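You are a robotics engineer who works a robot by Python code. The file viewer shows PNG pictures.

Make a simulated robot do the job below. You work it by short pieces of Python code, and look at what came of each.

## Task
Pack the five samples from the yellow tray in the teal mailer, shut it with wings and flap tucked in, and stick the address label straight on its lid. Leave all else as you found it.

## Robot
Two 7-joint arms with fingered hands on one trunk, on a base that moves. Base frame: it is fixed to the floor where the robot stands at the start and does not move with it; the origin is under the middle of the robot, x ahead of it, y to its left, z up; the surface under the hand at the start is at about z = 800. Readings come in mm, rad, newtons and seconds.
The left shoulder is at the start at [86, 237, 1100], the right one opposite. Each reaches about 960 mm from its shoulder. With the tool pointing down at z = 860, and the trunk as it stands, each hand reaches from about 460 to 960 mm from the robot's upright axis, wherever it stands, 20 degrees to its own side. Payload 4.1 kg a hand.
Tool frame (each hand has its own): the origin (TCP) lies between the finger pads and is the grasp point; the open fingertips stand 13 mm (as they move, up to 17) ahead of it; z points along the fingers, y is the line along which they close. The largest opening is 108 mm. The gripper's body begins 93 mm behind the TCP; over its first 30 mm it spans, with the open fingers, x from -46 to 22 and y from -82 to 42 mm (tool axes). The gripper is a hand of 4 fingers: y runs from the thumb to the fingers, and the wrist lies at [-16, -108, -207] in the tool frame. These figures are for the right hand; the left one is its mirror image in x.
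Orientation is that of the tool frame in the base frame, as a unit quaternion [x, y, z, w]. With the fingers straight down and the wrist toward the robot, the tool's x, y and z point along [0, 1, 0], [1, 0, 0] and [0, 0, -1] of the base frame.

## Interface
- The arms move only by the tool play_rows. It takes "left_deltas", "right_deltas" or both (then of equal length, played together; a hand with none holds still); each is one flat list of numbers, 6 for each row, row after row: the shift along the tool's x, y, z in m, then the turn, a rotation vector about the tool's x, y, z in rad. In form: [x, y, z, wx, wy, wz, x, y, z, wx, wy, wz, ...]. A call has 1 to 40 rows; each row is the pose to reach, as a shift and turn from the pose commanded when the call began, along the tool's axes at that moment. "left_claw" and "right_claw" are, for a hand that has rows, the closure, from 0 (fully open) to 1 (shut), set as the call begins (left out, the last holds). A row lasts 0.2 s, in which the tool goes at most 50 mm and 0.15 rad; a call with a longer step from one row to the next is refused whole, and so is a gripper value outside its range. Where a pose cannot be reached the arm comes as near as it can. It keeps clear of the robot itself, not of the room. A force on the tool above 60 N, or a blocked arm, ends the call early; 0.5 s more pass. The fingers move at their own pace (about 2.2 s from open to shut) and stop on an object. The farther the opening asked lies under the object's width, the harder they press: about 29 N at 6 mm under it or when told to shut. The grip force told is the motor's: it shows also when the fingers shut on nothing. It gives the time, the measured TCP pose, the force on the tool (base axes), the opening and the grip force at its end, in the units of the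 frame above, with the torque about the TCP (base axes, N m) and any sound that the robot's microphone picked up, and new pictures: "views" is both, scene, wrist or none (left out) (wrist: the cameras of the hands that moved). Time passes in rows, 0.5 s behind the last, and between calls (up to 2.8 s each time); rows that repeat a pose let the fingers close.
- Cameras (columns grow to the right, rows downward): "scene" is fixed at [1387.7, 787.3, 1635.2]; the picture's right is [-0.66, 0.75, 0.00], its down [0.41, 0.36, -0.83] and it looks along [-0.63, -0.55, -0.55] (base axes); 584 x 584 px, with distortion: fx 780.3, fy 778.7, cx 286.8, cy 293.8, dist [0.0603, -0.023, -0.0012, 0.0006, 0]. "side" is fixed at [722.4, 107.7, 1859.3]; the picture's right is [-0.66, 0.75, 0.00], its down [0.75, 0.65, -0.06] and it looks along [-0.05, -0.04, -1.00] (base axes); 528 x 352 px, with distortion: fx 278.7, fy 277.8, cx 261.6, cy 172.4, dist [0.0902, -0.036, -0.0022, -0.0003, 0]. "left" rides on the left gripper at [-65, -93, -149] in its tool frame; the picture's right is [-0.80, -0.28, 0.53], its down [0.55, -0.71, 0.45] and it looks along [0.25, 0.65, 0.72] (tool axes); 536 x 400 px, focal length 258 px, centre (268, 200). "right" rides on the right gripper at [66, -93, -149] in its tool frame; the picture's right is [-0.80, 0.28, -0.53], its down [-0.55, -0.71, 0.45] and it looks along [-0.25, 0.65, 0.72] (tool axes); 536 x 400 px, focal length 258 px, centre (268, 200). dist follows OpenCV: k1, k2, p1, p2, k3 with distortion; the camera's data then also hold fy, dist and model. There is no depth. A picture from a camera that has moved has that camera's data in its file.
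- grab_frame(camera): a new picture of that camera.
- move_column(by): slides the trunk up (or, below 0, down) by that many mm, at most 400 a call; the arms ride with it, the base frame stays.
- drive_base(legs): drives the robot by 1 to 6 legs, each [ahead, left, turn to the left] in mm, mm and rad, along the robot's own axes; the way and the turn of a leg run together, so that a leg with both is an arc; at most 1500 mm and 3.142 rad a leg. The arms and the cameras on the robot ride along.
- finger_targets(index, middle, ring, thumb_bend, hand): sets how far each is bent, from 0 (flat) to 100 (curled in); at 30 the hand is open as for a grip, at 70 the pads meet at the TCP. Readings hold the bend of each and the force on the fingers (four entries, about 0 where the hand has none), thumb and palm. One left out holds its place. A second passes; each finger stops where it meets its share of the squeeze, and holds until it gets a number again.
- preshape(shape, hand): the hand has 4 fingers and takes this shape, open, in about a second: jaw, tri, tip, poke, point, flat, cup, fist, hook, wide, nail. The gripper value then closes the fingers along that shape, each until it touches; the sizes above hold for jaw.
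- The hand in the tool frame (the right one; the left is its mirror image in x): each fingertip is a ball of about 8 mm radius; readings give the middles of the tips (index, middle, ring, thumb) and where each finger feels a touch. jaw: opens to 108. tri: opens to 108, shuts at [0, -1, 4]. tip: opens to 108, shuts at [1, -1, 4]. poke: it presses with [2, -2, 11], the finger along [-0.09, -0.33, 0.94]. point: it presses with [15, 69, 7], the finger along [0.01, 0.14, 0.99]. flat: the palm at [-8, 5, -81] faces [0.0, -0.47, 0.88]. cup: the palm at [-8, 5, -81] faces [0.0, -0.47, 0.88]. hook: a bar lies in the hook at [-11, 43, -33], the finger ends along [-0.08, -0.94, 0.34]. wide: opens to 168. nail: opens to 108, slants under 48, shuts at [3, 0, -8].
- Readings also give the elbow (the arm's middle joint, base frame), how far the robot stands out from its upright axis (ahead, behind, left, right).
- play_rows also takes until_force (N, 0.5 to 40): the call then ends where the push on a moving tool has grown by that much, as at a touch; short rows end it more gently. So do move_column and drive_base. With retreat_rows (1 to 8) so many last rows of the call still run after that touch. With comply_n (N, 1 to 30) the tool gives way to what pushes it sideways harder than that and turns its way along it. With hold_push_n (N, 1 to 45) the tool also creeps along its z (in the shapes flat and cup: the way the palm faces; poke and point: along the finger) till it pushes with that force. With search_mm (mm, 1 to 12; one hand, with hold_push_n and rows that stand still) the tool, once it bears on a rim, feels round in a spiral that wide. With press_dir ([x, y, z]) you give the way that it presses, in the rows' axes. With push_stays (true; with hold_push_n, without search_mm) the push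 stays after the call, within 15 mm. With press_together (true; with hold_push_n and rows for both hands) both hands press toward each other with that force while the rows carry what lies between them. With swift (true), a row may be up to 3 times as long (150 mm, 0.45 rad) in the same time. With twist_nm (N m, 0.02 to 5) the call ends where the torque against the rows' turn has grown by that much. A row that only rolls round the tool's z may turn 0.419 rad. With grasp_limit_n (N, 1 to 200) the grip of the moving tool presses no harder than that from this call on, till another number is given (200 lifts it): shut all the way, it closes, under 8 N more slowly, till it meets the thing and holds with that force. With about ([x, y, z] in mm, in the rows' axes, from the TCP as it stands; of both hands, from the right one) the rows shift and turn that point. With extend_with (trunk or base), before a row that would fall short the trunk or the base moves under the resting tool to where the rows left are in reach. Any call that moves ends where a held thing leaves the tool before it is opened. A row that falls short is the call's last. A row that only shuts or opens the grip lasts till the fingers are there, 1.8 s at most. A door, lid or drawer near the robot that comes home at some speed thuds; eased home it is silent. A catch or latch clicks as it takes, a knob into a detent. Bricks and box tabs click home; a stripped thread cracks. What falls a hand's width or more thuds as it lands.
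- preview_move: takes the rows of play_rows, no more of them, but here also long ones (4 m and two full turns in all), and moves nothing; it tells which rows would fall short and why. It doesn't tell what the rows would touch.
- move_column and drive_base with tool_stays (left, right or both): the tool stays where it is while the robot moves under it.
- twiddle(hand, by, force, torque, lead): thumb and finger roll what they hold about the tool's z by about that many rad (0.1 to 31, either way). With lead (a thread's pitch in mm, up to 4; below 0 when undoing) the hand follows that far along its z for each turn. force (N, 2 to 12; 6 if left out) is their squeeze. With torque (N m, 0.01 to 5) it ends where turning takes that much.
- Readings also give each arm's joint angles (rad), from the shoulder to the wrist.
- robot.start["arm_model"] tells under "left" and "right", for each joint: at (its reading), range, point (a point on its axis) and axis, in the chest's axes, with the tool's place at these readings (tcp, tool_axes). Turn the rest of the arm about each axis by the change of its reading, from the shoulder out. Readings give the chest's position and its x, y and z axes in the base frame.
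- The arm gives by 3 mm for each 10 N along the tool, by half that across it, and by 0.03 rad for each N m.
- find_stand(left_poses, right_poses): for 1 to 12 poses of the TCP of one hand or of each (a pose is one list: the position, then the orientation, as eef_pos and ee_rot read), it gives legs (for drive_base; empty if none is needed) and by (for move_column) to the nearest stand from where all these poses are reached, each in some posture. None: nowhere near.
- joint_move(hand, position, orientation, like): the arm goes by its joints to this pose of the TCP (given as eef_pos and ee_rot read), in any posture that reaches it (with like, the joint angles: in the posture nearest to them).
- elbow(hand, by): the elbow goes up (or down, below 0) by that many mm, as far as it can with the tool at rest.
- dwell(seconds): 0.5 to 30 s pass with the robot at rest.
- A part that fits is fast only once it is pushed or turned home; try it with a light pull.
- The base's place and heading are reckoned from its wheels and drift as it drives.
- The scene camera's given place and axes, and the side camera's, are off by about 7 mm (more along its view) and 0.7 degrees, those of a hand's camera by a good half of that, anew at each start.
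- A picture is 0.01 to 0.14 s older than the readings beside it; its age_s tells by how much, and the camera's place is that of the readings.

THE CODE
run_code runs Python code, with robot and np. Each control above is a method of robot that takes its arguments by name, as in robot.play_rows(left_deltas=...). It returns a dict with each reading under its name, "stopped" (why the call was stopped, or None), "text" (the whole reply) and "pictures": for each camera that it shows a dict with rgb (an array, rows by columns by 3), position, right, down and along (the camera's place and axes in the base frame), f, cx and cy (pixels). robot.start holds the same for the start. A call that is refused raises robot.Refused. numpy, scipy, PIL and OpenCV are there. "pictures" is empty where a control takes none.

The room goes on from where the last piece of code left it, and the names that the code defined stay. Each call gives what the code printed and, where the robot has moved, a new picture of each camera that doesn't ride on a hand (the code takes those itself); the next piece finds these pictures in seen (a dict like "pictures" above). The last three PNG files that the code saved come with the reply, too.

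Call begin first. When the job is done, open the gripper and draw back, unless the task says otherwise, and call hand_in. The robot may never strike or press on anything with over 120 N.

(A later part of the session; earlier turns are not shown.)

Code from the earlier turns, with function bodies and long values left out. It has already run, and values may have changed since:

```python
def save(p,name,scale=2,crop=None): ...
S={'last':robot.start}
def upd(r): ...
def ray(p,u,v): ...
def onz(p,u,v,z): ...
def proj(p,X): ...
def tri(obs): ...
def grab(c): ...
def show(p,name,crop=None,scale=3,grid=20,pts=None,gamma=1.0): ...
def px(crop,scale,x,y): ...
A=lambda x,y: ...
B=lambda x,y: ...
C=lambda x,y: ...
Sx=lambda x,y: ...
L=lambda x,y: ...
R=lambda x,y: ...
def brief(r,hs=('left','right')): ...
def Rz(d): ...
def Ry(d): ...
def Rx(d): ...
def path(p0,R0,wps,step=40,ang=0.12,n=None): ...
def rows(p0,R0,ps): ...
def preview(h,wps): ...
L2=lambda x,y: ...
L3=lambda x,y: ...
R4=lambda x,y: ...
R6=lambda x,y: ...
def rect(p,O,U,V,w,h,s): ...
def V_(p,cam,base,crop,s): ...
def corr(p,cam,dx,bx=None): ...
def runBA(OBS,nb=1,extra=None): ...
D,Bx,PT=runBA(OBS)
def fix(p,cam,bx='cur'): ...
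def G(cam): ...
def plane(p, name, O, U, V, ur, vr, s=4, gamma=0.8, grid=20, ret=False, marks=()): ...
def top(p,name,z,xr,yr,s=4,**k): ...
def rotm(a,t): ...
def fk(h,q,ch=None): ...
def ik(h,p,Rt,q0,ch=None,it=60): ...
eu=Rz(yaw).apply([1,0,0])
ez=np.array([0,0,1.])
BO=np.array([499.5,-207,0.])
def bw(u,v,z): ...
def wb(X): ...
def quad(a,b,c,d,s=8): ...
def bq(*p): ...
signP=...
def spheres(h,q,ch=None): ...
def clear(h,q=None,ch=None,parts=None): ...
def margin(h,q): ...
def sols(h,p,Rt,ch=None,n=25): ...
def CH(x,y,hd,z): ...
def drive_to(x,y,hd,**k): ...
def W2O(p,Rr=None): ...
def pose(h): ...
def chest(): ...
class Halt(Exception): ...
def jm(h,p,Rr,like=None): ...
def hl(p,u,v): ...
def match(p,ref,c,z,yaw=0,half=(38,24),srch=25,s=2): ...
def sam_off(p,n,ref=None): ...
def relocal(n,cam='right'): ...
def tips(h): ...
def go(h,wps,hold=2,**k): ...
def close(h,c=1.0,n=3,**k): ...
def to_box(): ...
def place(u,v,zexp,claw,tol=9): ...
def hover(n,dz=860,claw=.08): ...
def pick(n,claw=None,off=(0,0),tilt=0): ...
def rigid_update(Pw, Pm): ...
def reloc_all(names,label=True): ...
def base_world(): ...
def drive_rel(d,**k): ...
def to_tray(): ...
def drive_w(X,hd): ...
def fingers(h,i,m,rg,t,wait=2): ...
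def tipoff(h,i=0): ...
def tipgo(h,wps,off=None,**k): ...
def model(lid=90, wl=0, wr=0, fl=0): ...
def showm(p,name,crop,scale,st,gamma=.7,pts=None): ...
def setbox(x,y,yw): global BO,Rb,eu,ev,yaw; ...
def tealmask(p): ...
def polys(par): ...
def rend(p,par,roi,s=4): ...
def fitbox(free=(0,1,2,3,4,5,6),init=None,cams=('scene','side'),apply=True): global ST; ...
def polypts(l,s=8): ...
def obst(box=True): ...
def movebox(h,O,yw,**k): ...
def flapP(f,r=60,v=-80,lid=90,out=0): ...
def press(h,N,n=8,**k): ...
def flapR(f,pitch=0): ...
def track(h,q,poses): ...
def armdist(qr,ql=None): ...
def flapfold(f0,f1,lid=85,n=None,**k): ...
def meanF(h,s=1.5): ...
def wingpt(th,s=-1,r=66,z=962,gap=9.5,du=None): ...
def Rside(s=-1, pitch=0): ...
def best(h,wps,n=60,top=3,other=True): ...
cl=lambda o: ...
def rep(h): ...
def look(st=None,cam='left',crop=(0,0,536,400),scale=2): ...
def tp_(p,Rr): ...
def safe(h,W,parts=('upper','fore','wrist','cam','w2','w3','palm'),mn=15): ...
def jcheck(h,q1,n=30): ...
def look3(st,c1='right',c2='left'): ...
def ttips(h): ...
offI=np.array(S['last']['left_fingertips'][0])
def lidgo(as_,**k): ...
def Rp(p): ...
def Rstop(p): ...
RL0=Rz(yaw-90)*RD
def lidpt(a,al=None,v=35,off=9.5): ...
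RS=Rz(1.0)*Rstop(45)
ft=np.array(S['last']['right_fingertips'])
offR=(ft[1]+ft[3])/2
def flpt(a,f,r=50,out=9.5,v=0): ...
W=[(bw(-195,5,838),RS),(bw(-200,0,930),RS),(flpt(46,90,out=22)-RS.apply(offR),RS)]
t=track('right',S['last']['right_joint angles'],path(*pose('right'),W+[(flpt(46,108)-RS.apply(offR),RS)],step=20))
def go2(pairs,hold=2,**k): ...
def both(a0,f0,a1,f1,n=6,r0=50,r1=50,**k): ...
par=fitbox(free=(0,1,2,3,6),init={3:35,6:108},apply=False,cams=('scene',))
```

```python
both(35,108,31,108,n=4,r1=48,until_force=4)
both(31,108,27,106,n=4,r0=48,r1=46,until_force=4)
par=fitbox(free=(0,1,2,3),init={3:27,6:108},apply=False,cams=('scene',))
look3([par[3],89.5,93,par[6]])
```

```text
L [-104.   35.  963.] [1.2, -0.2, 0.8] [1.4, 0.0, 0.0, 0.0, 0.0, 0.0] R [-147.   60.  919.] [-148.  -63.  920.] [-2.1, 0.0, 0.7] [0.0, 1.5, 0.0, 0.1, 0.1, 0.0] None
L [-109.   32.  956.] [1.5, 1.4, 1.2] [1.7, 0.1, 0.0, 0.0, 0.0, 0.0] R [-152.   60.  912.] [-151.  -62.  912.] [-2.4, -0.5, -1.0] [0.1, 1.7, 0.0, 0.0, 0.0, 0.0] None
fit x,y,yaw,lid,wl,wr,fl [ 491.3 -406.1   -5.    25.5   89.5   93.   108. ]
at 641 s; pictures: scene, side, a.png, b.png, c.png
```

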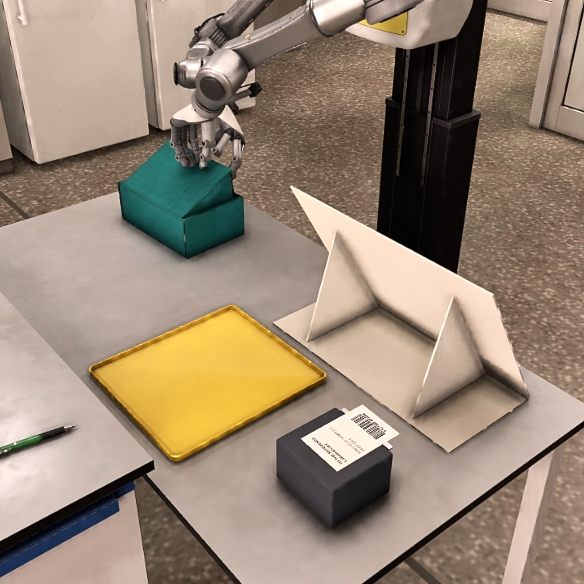

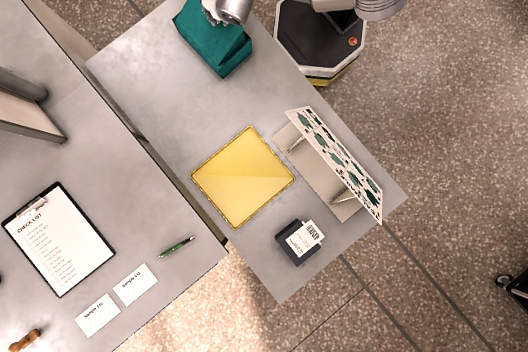

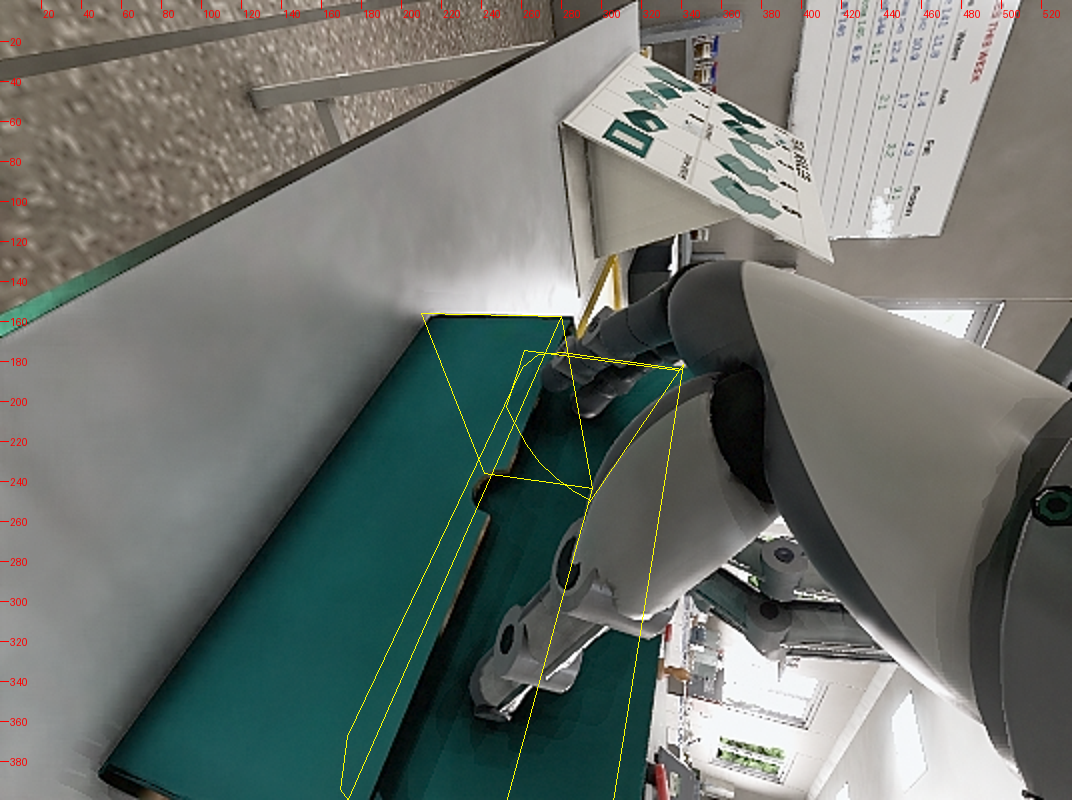

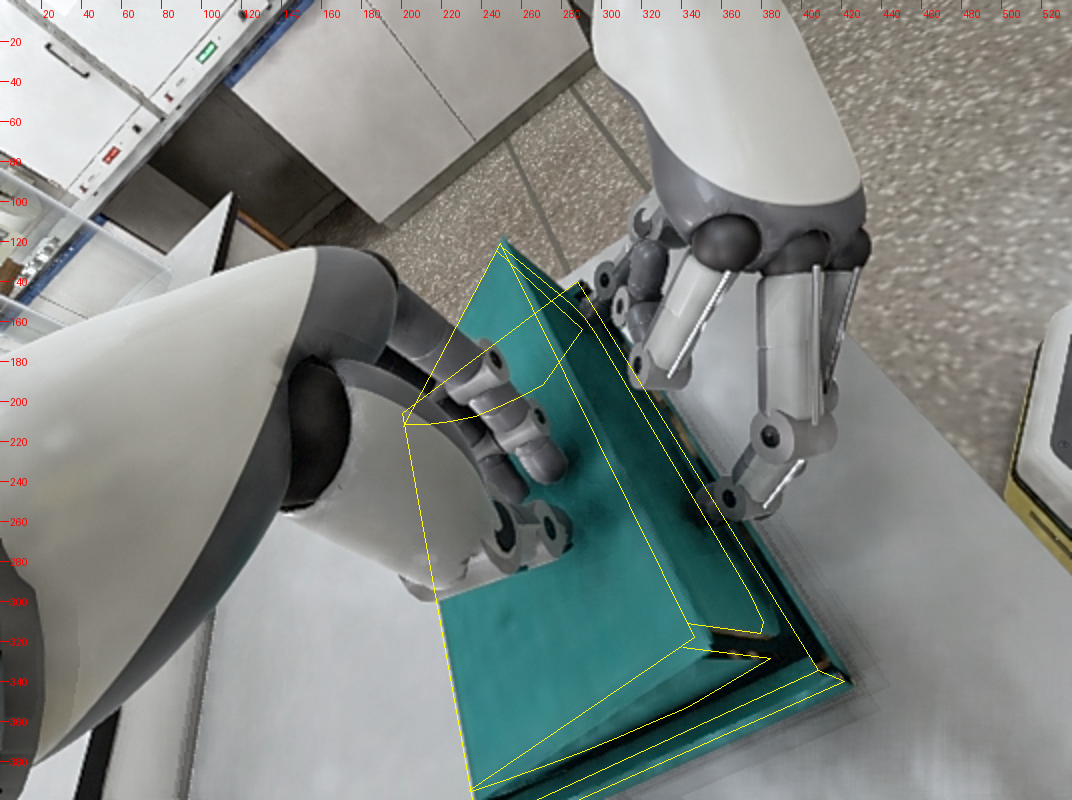

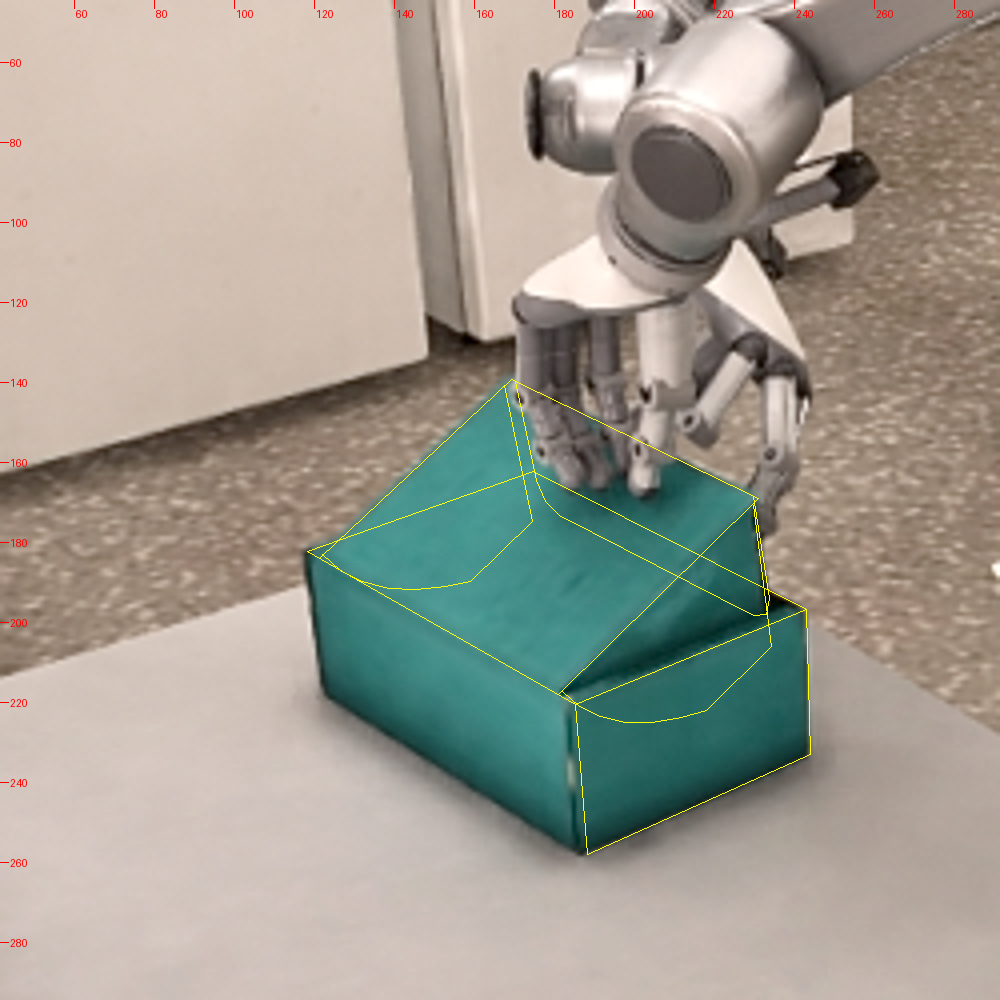

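```python
setbox(491.0,-405.9,-4.9)
both(27,106,23,103,n=4,r0=46,r1=37,until_force=4)
go('right',[(pose('right')[0]-eu*25+ez*3,None),(bw(-215,-5,925),RS)],step=8)
for as_ in ([20],[15],[10],[6]):
    r=lidgo(as_,until_force=5)
    par=fitbox(free=(0,1,2,3),init={3:as_[-1],6:95},apply=False,cams=('scene',))
    if r['stopped'] or np.hypot(par[0]-BO[0],par[1]-BO[1])>7: break
look3([par[3],89.5,93,95])
```

```text
L [-112.   35.  948.] [1.0, 0.1, 1.0] [1.7, 0.0, 0.0, 0.1, 0.1, 0.0] R [-155.   61.  912.] [-153.  -62.  913.] [-1.9, -0.3, -0.3] [0.1, 1.6, 0.0, 0.0, 0.1, 0.0] None
right p [ 275.  -392.1  923.6] err [-1.3  0.4 -1.4] [ 0.2 -0.2 -0.1] F [-0.4, 0.3, 0.1] open 103.9 grip 0.0 ff [0.1, 0.0, 0.0, 0.0, 0.0, 0.0] q [ 0.37  0.66 -0.68  2.05 -2.42  0.84  2.17] clr (99, 'palm') stop: None
lid cmd 20 tip [-116.9   35.2  940.5] want [-114.8   35.   939.9] F [1.4, 0.0, 1.5] ff [1.5, 0.1, 0.1, 0.0, 0.1, 0.0] stop None
fit x,y,yaw,lid,wl,wr,fl [ 491.2 -406.6   -5.2   17.5   89.5   93.    95. ]
lid cmd 15 tip [-121.6   35.7  927.5] want [-118.3   35.   929.5] F [0.7, 0.5, 0.7] ff [1.4, 0.1, 0.0, 0.0, 0.1, 0.0] stop None
fit x,y,yaw,lid,wl,wr,fl [ 491.2 -406.2   -5.1   11.8   89.5   93.    95. ]
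lid cmd 10 tip [-120.6   34.1  917.8] want [-120.8   35.   918.9] F [-0.4, 0.1, 0.7] ff [0.0, 0.1, 0.0, 0.0, 0.0, 0.0] stop None
fit x,y,yaw,lid,wl,wr,fl [ 491.2 -406.2   -5.1    7.4   89.5   93.    95. ]
lid cmd 6 tip [-122.7   34.6  909.3] want [-122.1   35.   910.4] F [-0.5, -0.2, 0.6] ff [1.0, 0.0, 0.1, 0.1, 0.0, 0.1] stop None
fit x,y,yaw,lid,wl,wr,fl [ 491.  -405.9   -4.9   -0.6   89.5   93.    95. ]
at 649 s; pictures: scene, side, a.png, b.png, c.png
```

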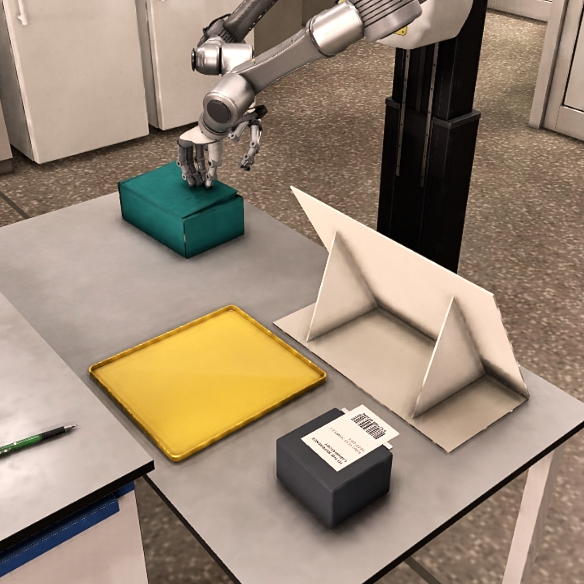

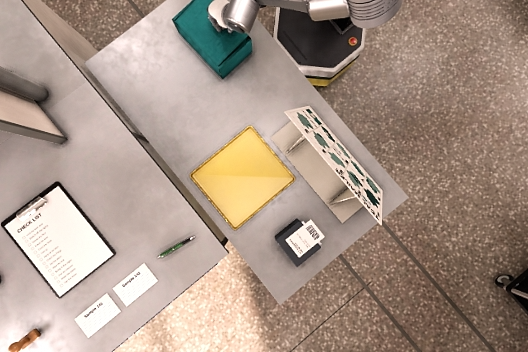

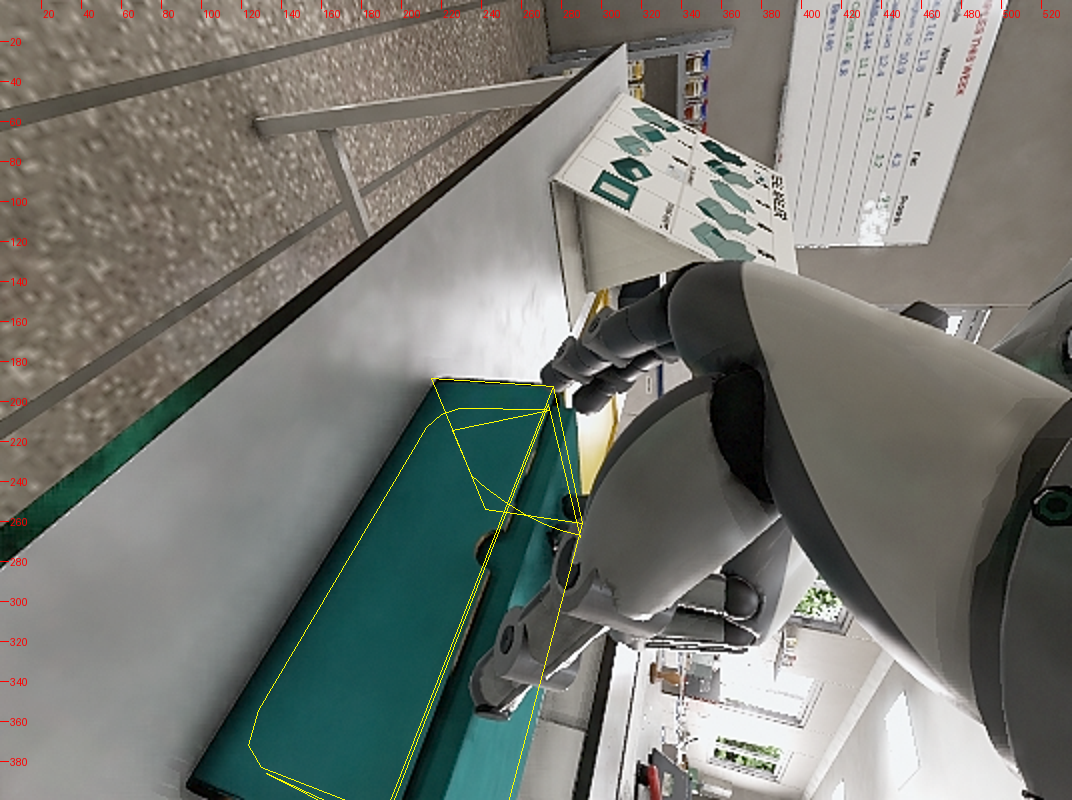

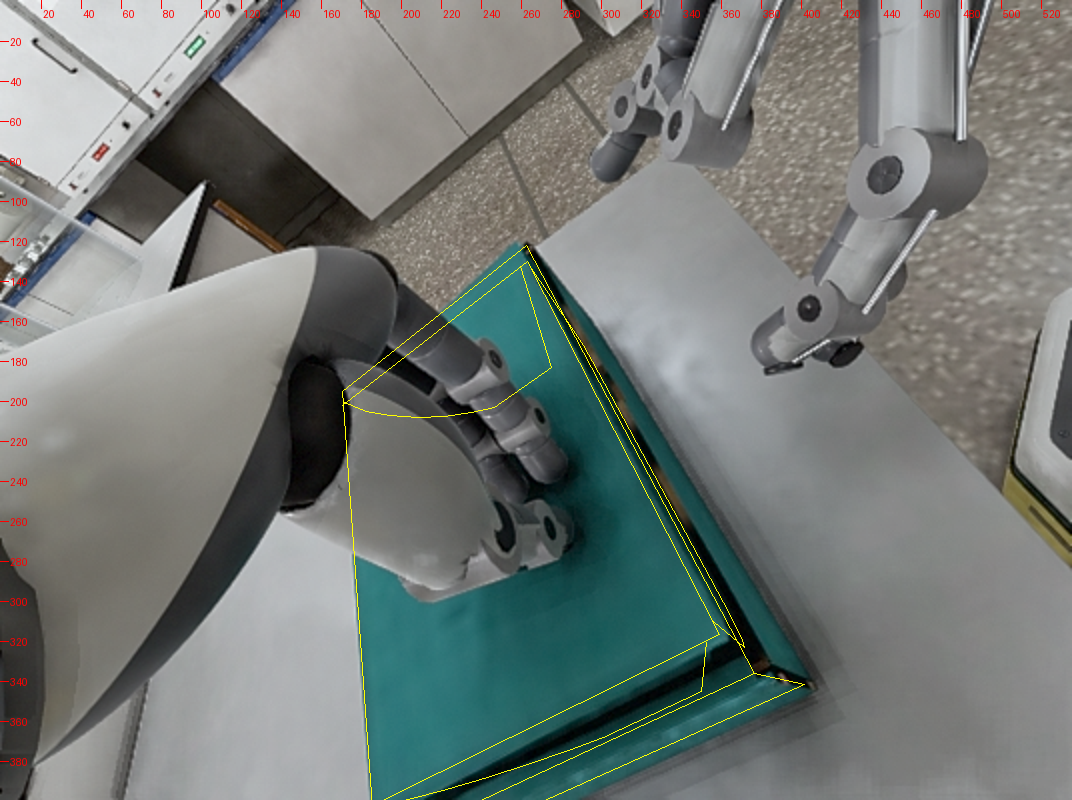

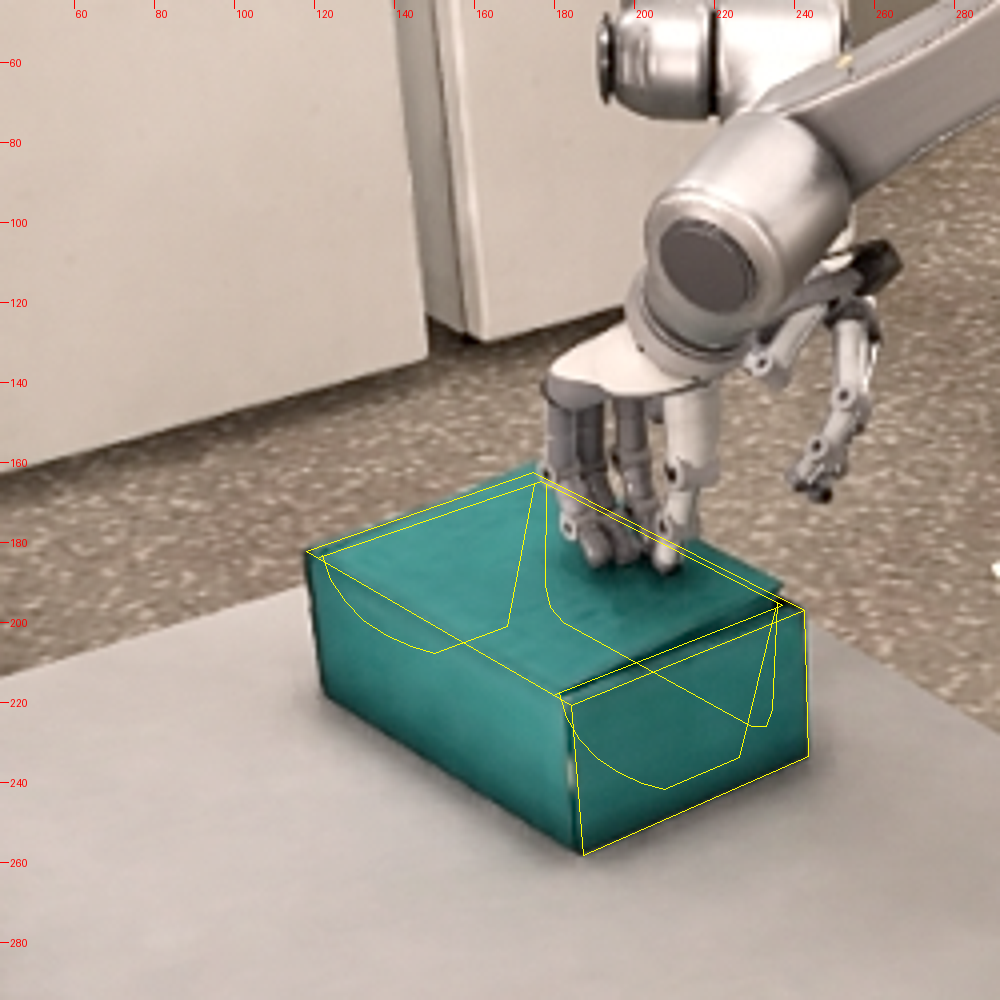

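```python
for as_ in ([4],[2],[0.5],[-0.7]):
    r=lidgo(as_,until_force=5,step=2)
    if r['stopped'] or sum(r['left_finger forces'])>5: break
print(r['text'])
look3([0,89.5,93,90])
```

```text
lid cmd 4 tip [-125.3   36.2  906.6] want [-122.6   35.   906.1] F [0.5, 0.2, -0.8] ff [0.2, 0.0, 0.0, 0.1, 0.0, 0.0] stop None
lid cmd 2 tip [-124.    36.3  900.7] want [-122.9   35.   901.8] F [-0.3, 0.1, 1.1] ff [0.0, 0.0, 0.0, 0.0, 1.0, 0.0] stop None
lid cmd 0.5 tip [-123.7   35.   899.3] want [-123.    35.   898.6] F [1.0, 0.1, 1.7] ff [0.0, 0.0, 0.0, 0.0, 0.9, 0.1] stop None
lid cmd -0.7 tip [-122.    35.6  894.9] want [-123.1   35.   896. ] F [0.5, 0.0, 1.7] ff [0.0, 0.9, 0.0, 0.0, 0.9, 0.0] stop None
t: 653.7
left_eef_pos: [386.7, -332.7, 899.7]
left_ee_rot: [1.0, -0.027, 0.002, 0.001]
left_wrist_force: [0.5, 0.0, 1.7]
left_mean force: [-0.15, -0.64, 2.27]
left_ft_torque: [0.01, -0.01, 0.03]
left_opening: 8.5
left_grip_force: 0.1
left_shape: jaw
left_bend: [68.0, 67.0, 67.0, 67.0]
left_finger forces: [0.0, 0.9, 0.0, 0.0, 0.9, 0.0]
left_fingertips: [[-8.0, 10.8, 4.8], [9.3, 12.0, 4.4], [27.5, 12.1, 0.9], [-0.4, -12.9, 2.9]]
left_touch: [-, [14.0, 9.0, 13.2], -, [-3.8, -15.5, 13.5]]
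left_joint angles: [1.438, 0.682, -1.824, 1.672, 1.827, -0.374, -0.482]
left_elbow: [271.0, 20.6, 1307.1]
right_eef_pos: [282.2, -378.4, 923.7]
right_ee_rot: [0.013, 0.923, -0.005, 0.384]
right_wrist_force: [0.0, 0.0, -0.2]
right_mean force: [0.14, 0.19, -0.32]
right_ft_torque: [0.01, 0.0, -0.01]
right_opening: 103.9
right_grip_force: 0.0
right_shape: tri
right_bend: [31.0, 30.0, 95.0, 31.0]
right_finger forces: [0.1, 0.0, 0.0, 0.0, 0.0, 0.0]
right_fingertips: [[9.0, 61.7, 3.0], [-8.7, 62.1, 3.5], [-27.3, -7.1, -59.8], [-8.0, -61.4, 2.3]]
right_joint angles: [0.37, 0.663, -0.682, 2.046, -2.421, 0.838, 2.168]
right_elbow: [-45.3, -754.6, 1029.0]
left joints allow a turn about the tool's z of: [2.793, 0.0]
trunk travel left (down, up): [-814.0, 126.0]
robot x, y, heading: [-223.0, -276.6, -0.12]
stands out: [672.0, 289.0, 440.0, 531.0]
chest position: [-218.8, -281.1, 1309.4]
chest axes: [[0.9925, -0.1224, -0.0039], [0.1224, 0.9925, 0.0004], [0.0038, -0.0009, 1.0]]
at 654 s; pictures: scene, side, a.png, b.png, c.png
```

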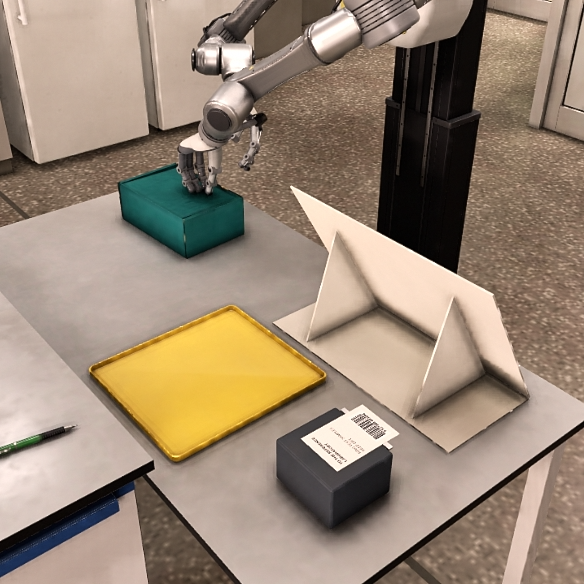

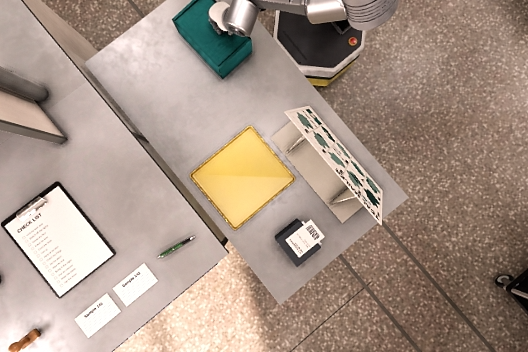

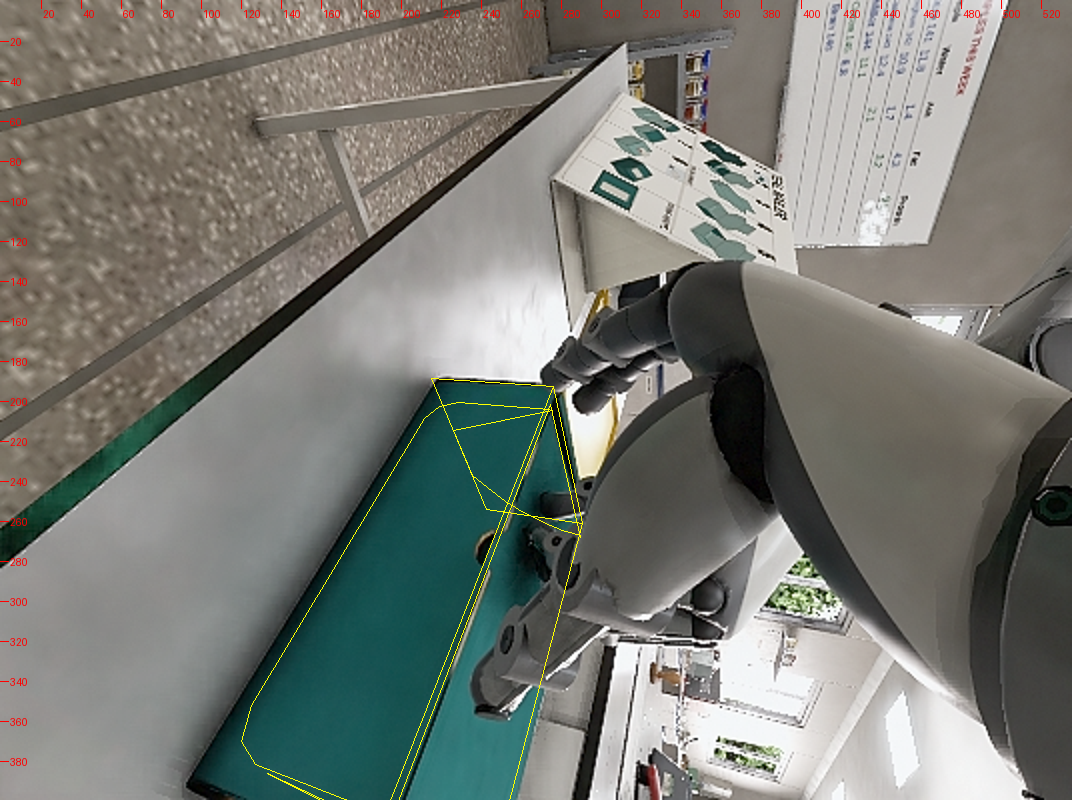

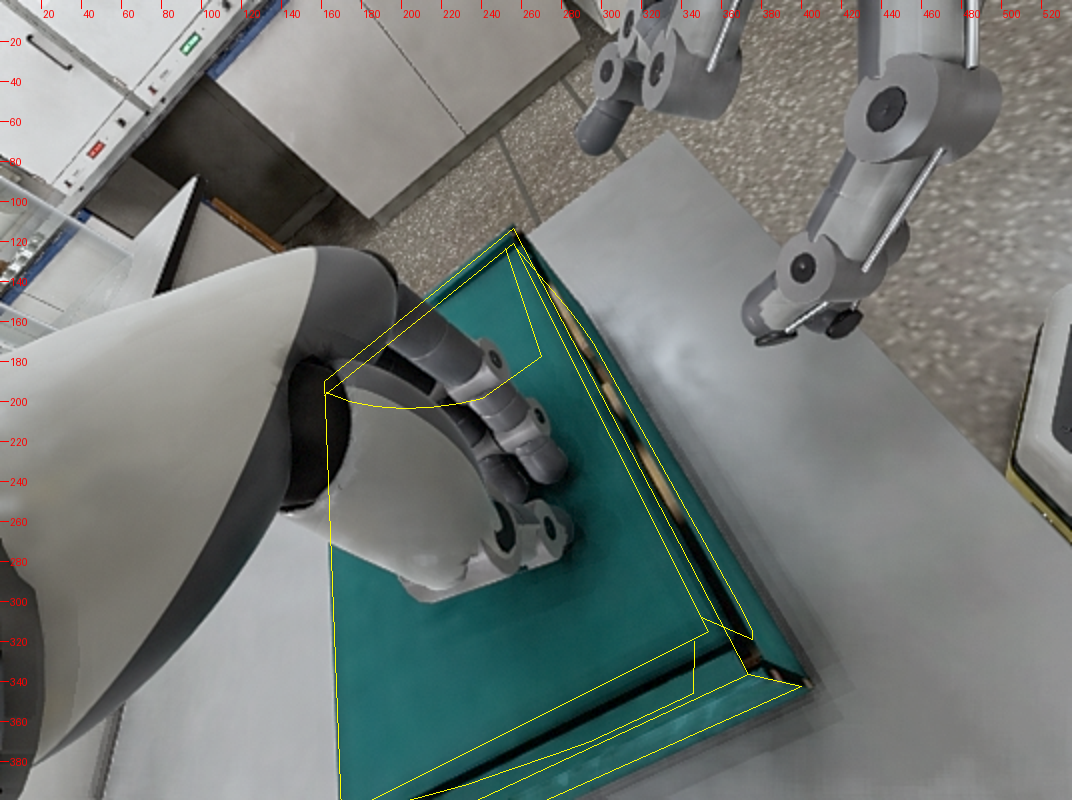

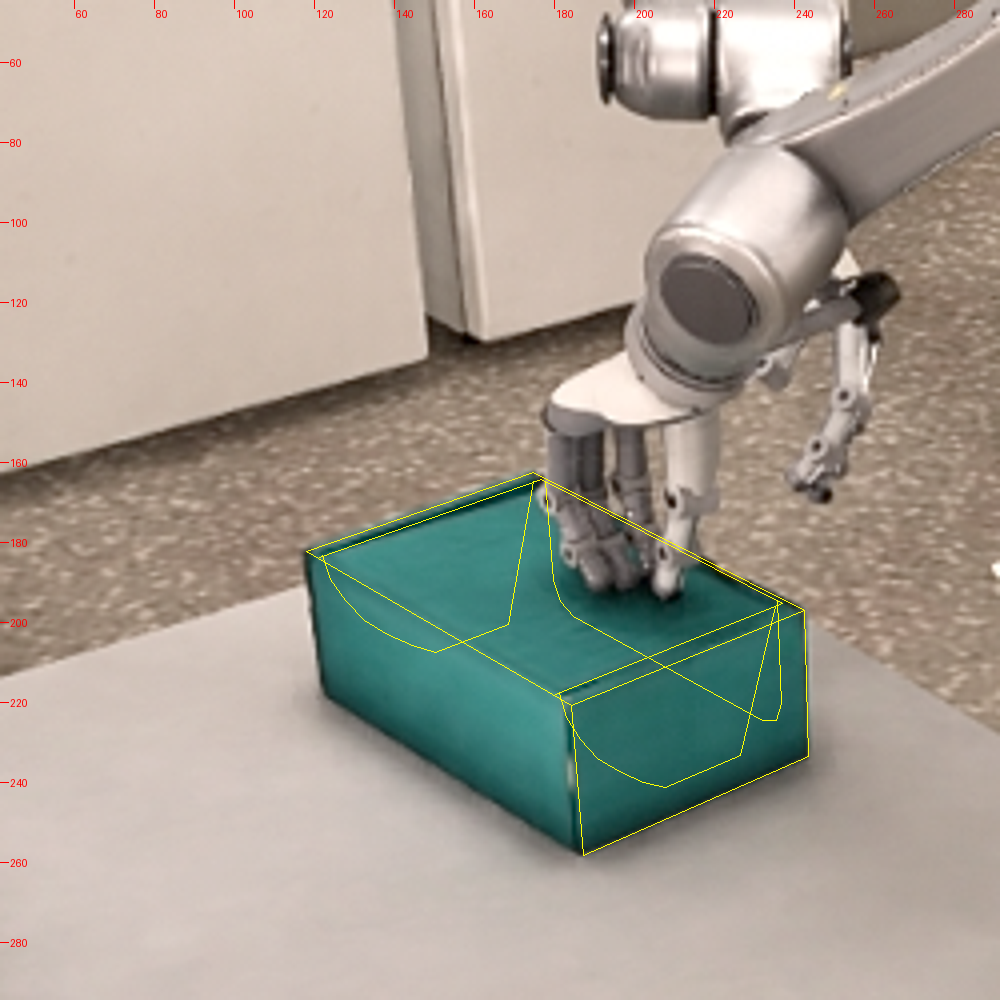

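```python
for k in range(4):
    p0=pose('left')[0]
    r=go('left',[(p0-ez*2.0,None)],step=1,until_force=4,hold=3,quiet=True)
    print(wb(pose('left')[0]).round(1),r['left_mean force'] if 'left_mean force' in r else None,r['left_finger forces'],r['stopped'])
    if r['stopped'] or sum(r['left_finger forces'])>5: break
upd(robot.dwell(seconds=2))
p0=pose('left')[0]
for dz in (3,6,10,20):
    r=go('left',[(p0+ez*dz,None)],step=2,hold=2,quiet=True)
    print(wb(pose('left')[0]).round(1),r['left_finger forces'])
go('left',[(p0+ez*70,None)],step=15)
upd(robot.dwell(seconds=2))
look3([0,89.5,93,90])
```

```text
[-114.2   46.4  899.6] [0.18, -0.17, 4.34] [0.0, 3.3, 0.0, 0.0, 1.3, 0.0] None
[-114.2   46.   900. ] None [0.0, 2.2, 0.0, 0.0, 0.0, 0.0] stopped in row 3 (left hand): the force on the tool changed by as much as was asked; the commanded pose now lies on the row's line, as far along as the tool got
[-114.1   46.8  901.1] [0.0, 0.0, 0.1, 0.1, 0.0, 0.0]
[-111.6   44.5  905.9] [0.1, 0.0, 0.1, 0.0, 0.0, 0.0]
[-112.6   44.9  907.4] [0.0, 0.0, 0.1, 0.0, 0.0, 0.0]
[-113.9   46.2  918.8] [0.1, 0.1, 0.1, 0.0, 0.0, 0.0]
left p [ 383.  -351.6  969. ] err [ 0.3 -0.7  0.4] [-0.   0.   0.1] F [0.1, -0.9, 0.0] open 9.3 grip 0.2 ff [0.1, 0.0, 0.0, 0.0, 0.0, 0.0] q [ 1.53  0.76 -1.77  1.76  1.86 -0.45 -0.43] clr (39, 'palm') stop: None
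at 666 s; pictures: scene, side, a.png, b.png, c.png
```

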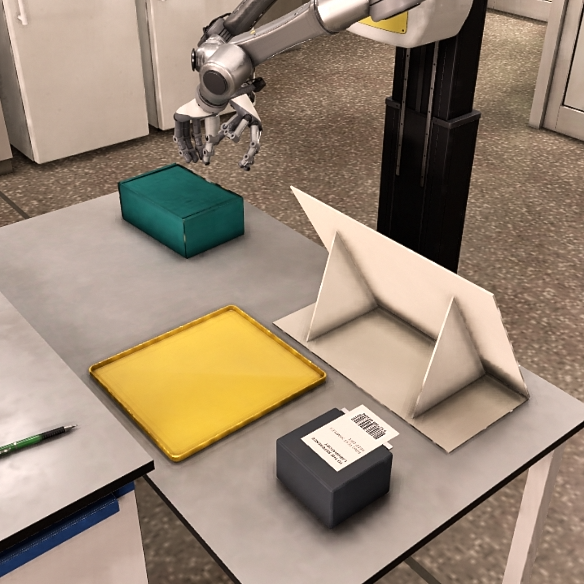

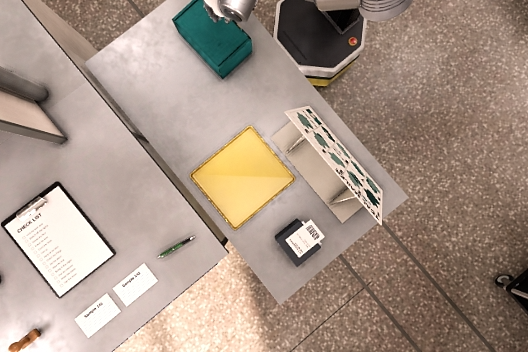

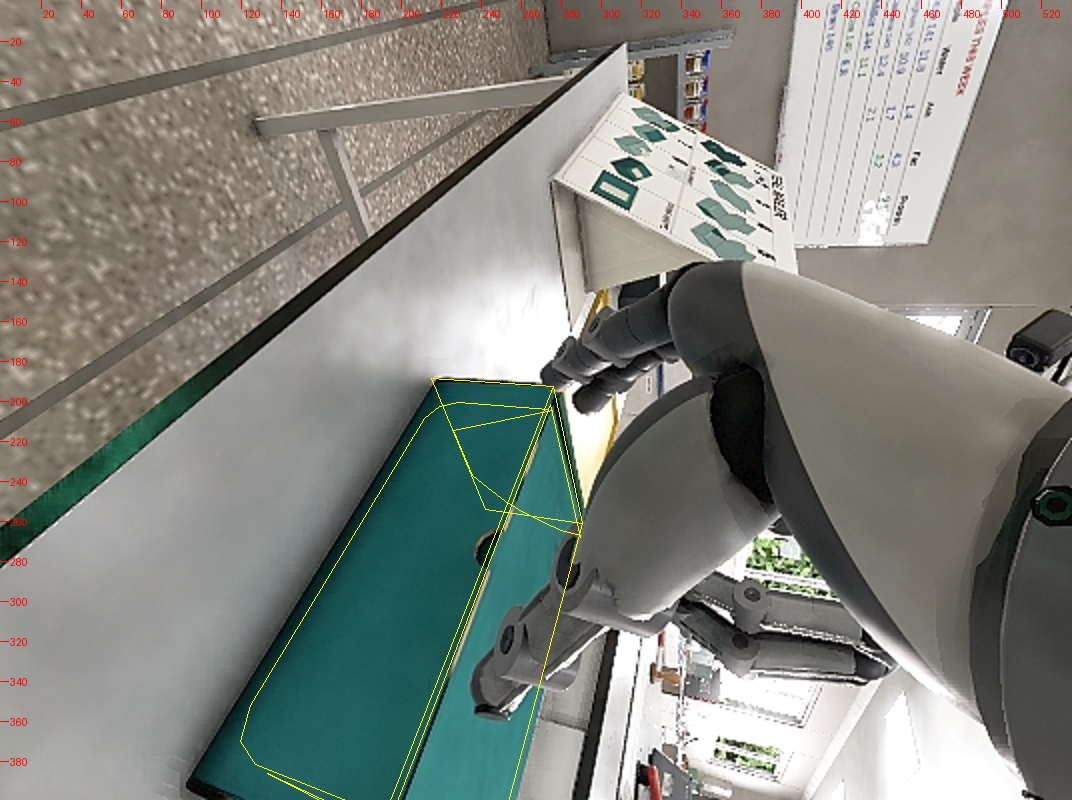

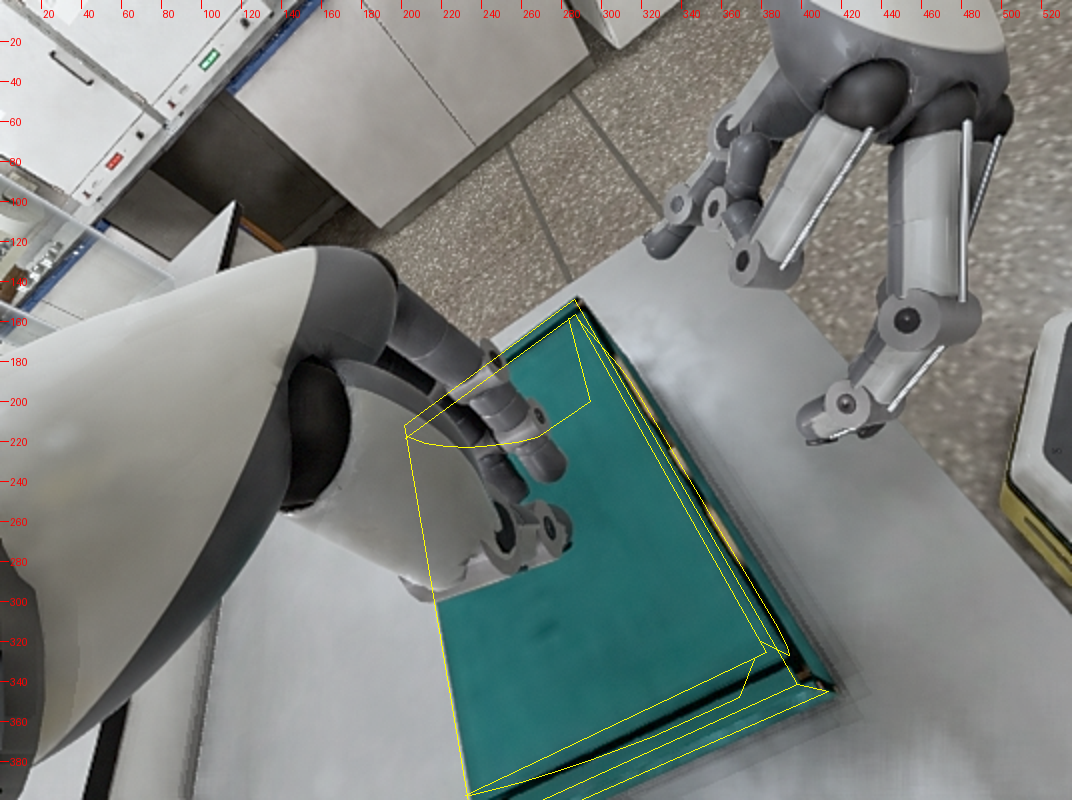

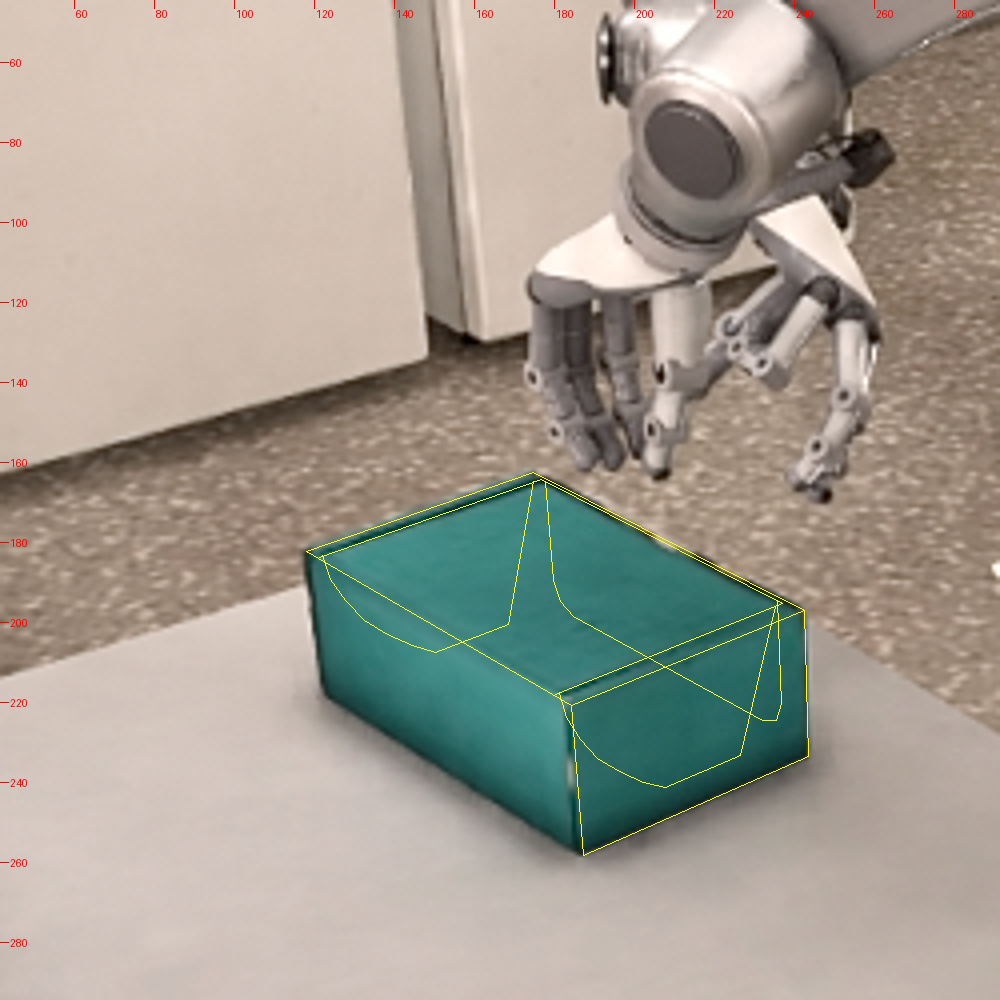

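```python
ST=[0,89.5,93,90]
par=fitbox(free=(0,1,2))
print(PT.keys())
show(G('scene'),'a.png',(255,385,415,545),6)
show(G('side'),'b.png',(170,90,420,320),4)
```

```text
fit x,y,yaw,lid,wl,wr,fl [ 492.1 -405.8   -5.2    0.    89.5   93.    90. ]
dict_keys(['lab1', 'lab2', 'lab3', 'lab4', 'wheat', 'soya', 'rice', 'barley', 'maize', 'signTR', 'signTL', 'signbase', 'FLtop', 'FRtop', 'wingL', 'wingR', 'lidL', 'lidR', 'hingeL', 'hingeR', 'BLbot', 'tab2', 'pentip'])
at 666 s; pictures: a.png, b.png
```

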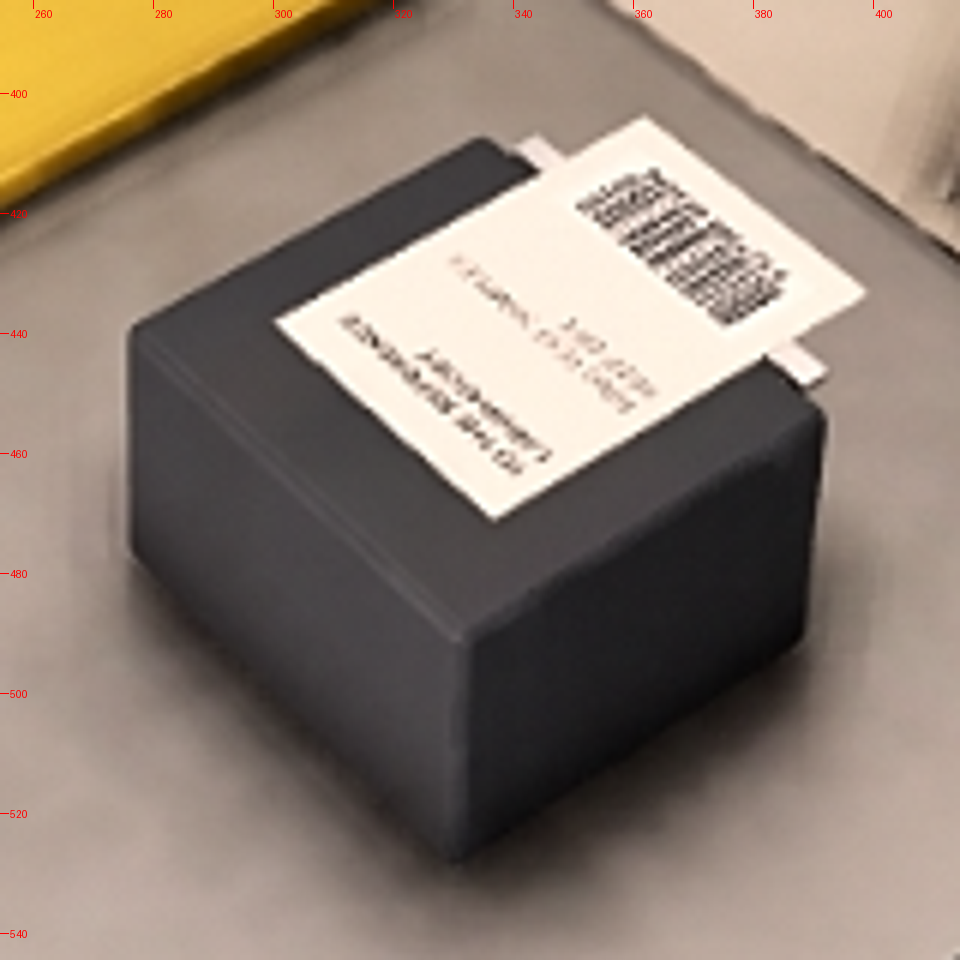

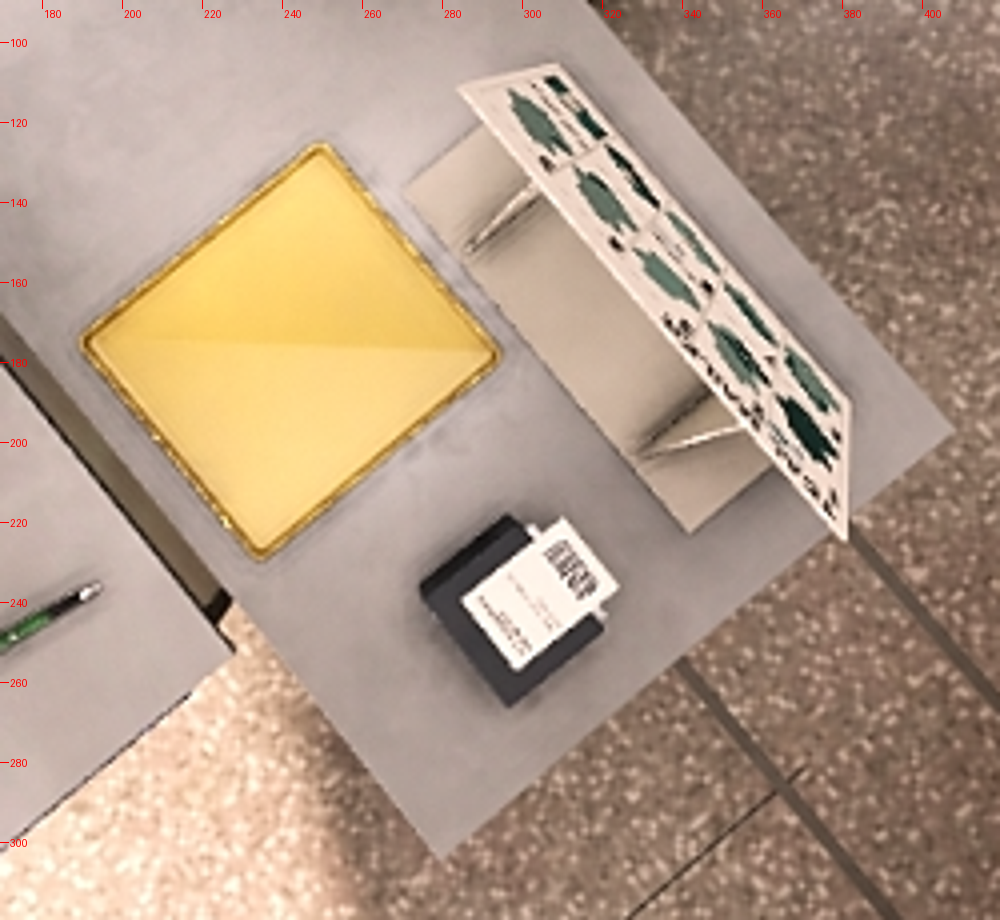

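```python
ps=G('scene');pd=G('side')
top(ps,'a.png',875.3,(660,860),(250,430),5,grid=10)
top(pd,'b.png',800,(100,1300),(-650,1100),0.7,grid=100)
show(pd,'c.png',None,2)
print({k:np.round(v,1) for k,v in PT.items()})
print(signP.min(0),signP.max(0),len(signP))
print(base_world())
```

```text
{'lab1': array([686.6, 300.7, 875. ]), 'lab2': array([699.8, 375.1, 874.9]), 'lab3': array([814. , 356.1, 876.4]), 'lab4': array([799.6, 279.9, 875.3]), 'wheat': array([636.8,  -1.3, 813.4]), 'soya': array([724.1,  -9. , 814.2]), 'rice': array([799.6, -55.7, 814.2]), 'barley': array([680.4,  99.6, 815.2]), 'maize': array([820.3,  77.3, 815. ]), 'signTR': array([ 511.4,    3. , 1063.4]), 'signTL': array([ 576.7,  417.2, 1065.4]), 'signbase': array([550.8,  -2.5, 799.5]), 'FLtop': array([367.6, -64.4, 887.6]), 'FRtop': array([ 325.1, -298.7,  879.9]), 'wingL': array([ 527.3,  -27.2, 1006.1]), 'wingR': array([ 470.4, -389.6, 1002. ]), 'lidL': array([ 517. , -102.6, 1037.8]), 'lidR': array([ 484.8, -311.5, 1033.9]), 'hingeL': array([516.5, -93.9, 890.9]), 'hingeR': array([ 480.2, -319.9,  887.6]), 'BLbot': array([520.9, -88.7, 800.4]), 'tab2': array([962.5, 162.7, 878.6]), 'pentip': array([992.8,  38.7, 883.4])}
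[364.76   2.91 800.  ] [ 578.76  442.38 1065.  ] 3366
(array([-226.09, -273.04,    0.  ]), np.float64(-8.8262510542344))
at 666 s; pictures: a.png, b.png, c.png
```

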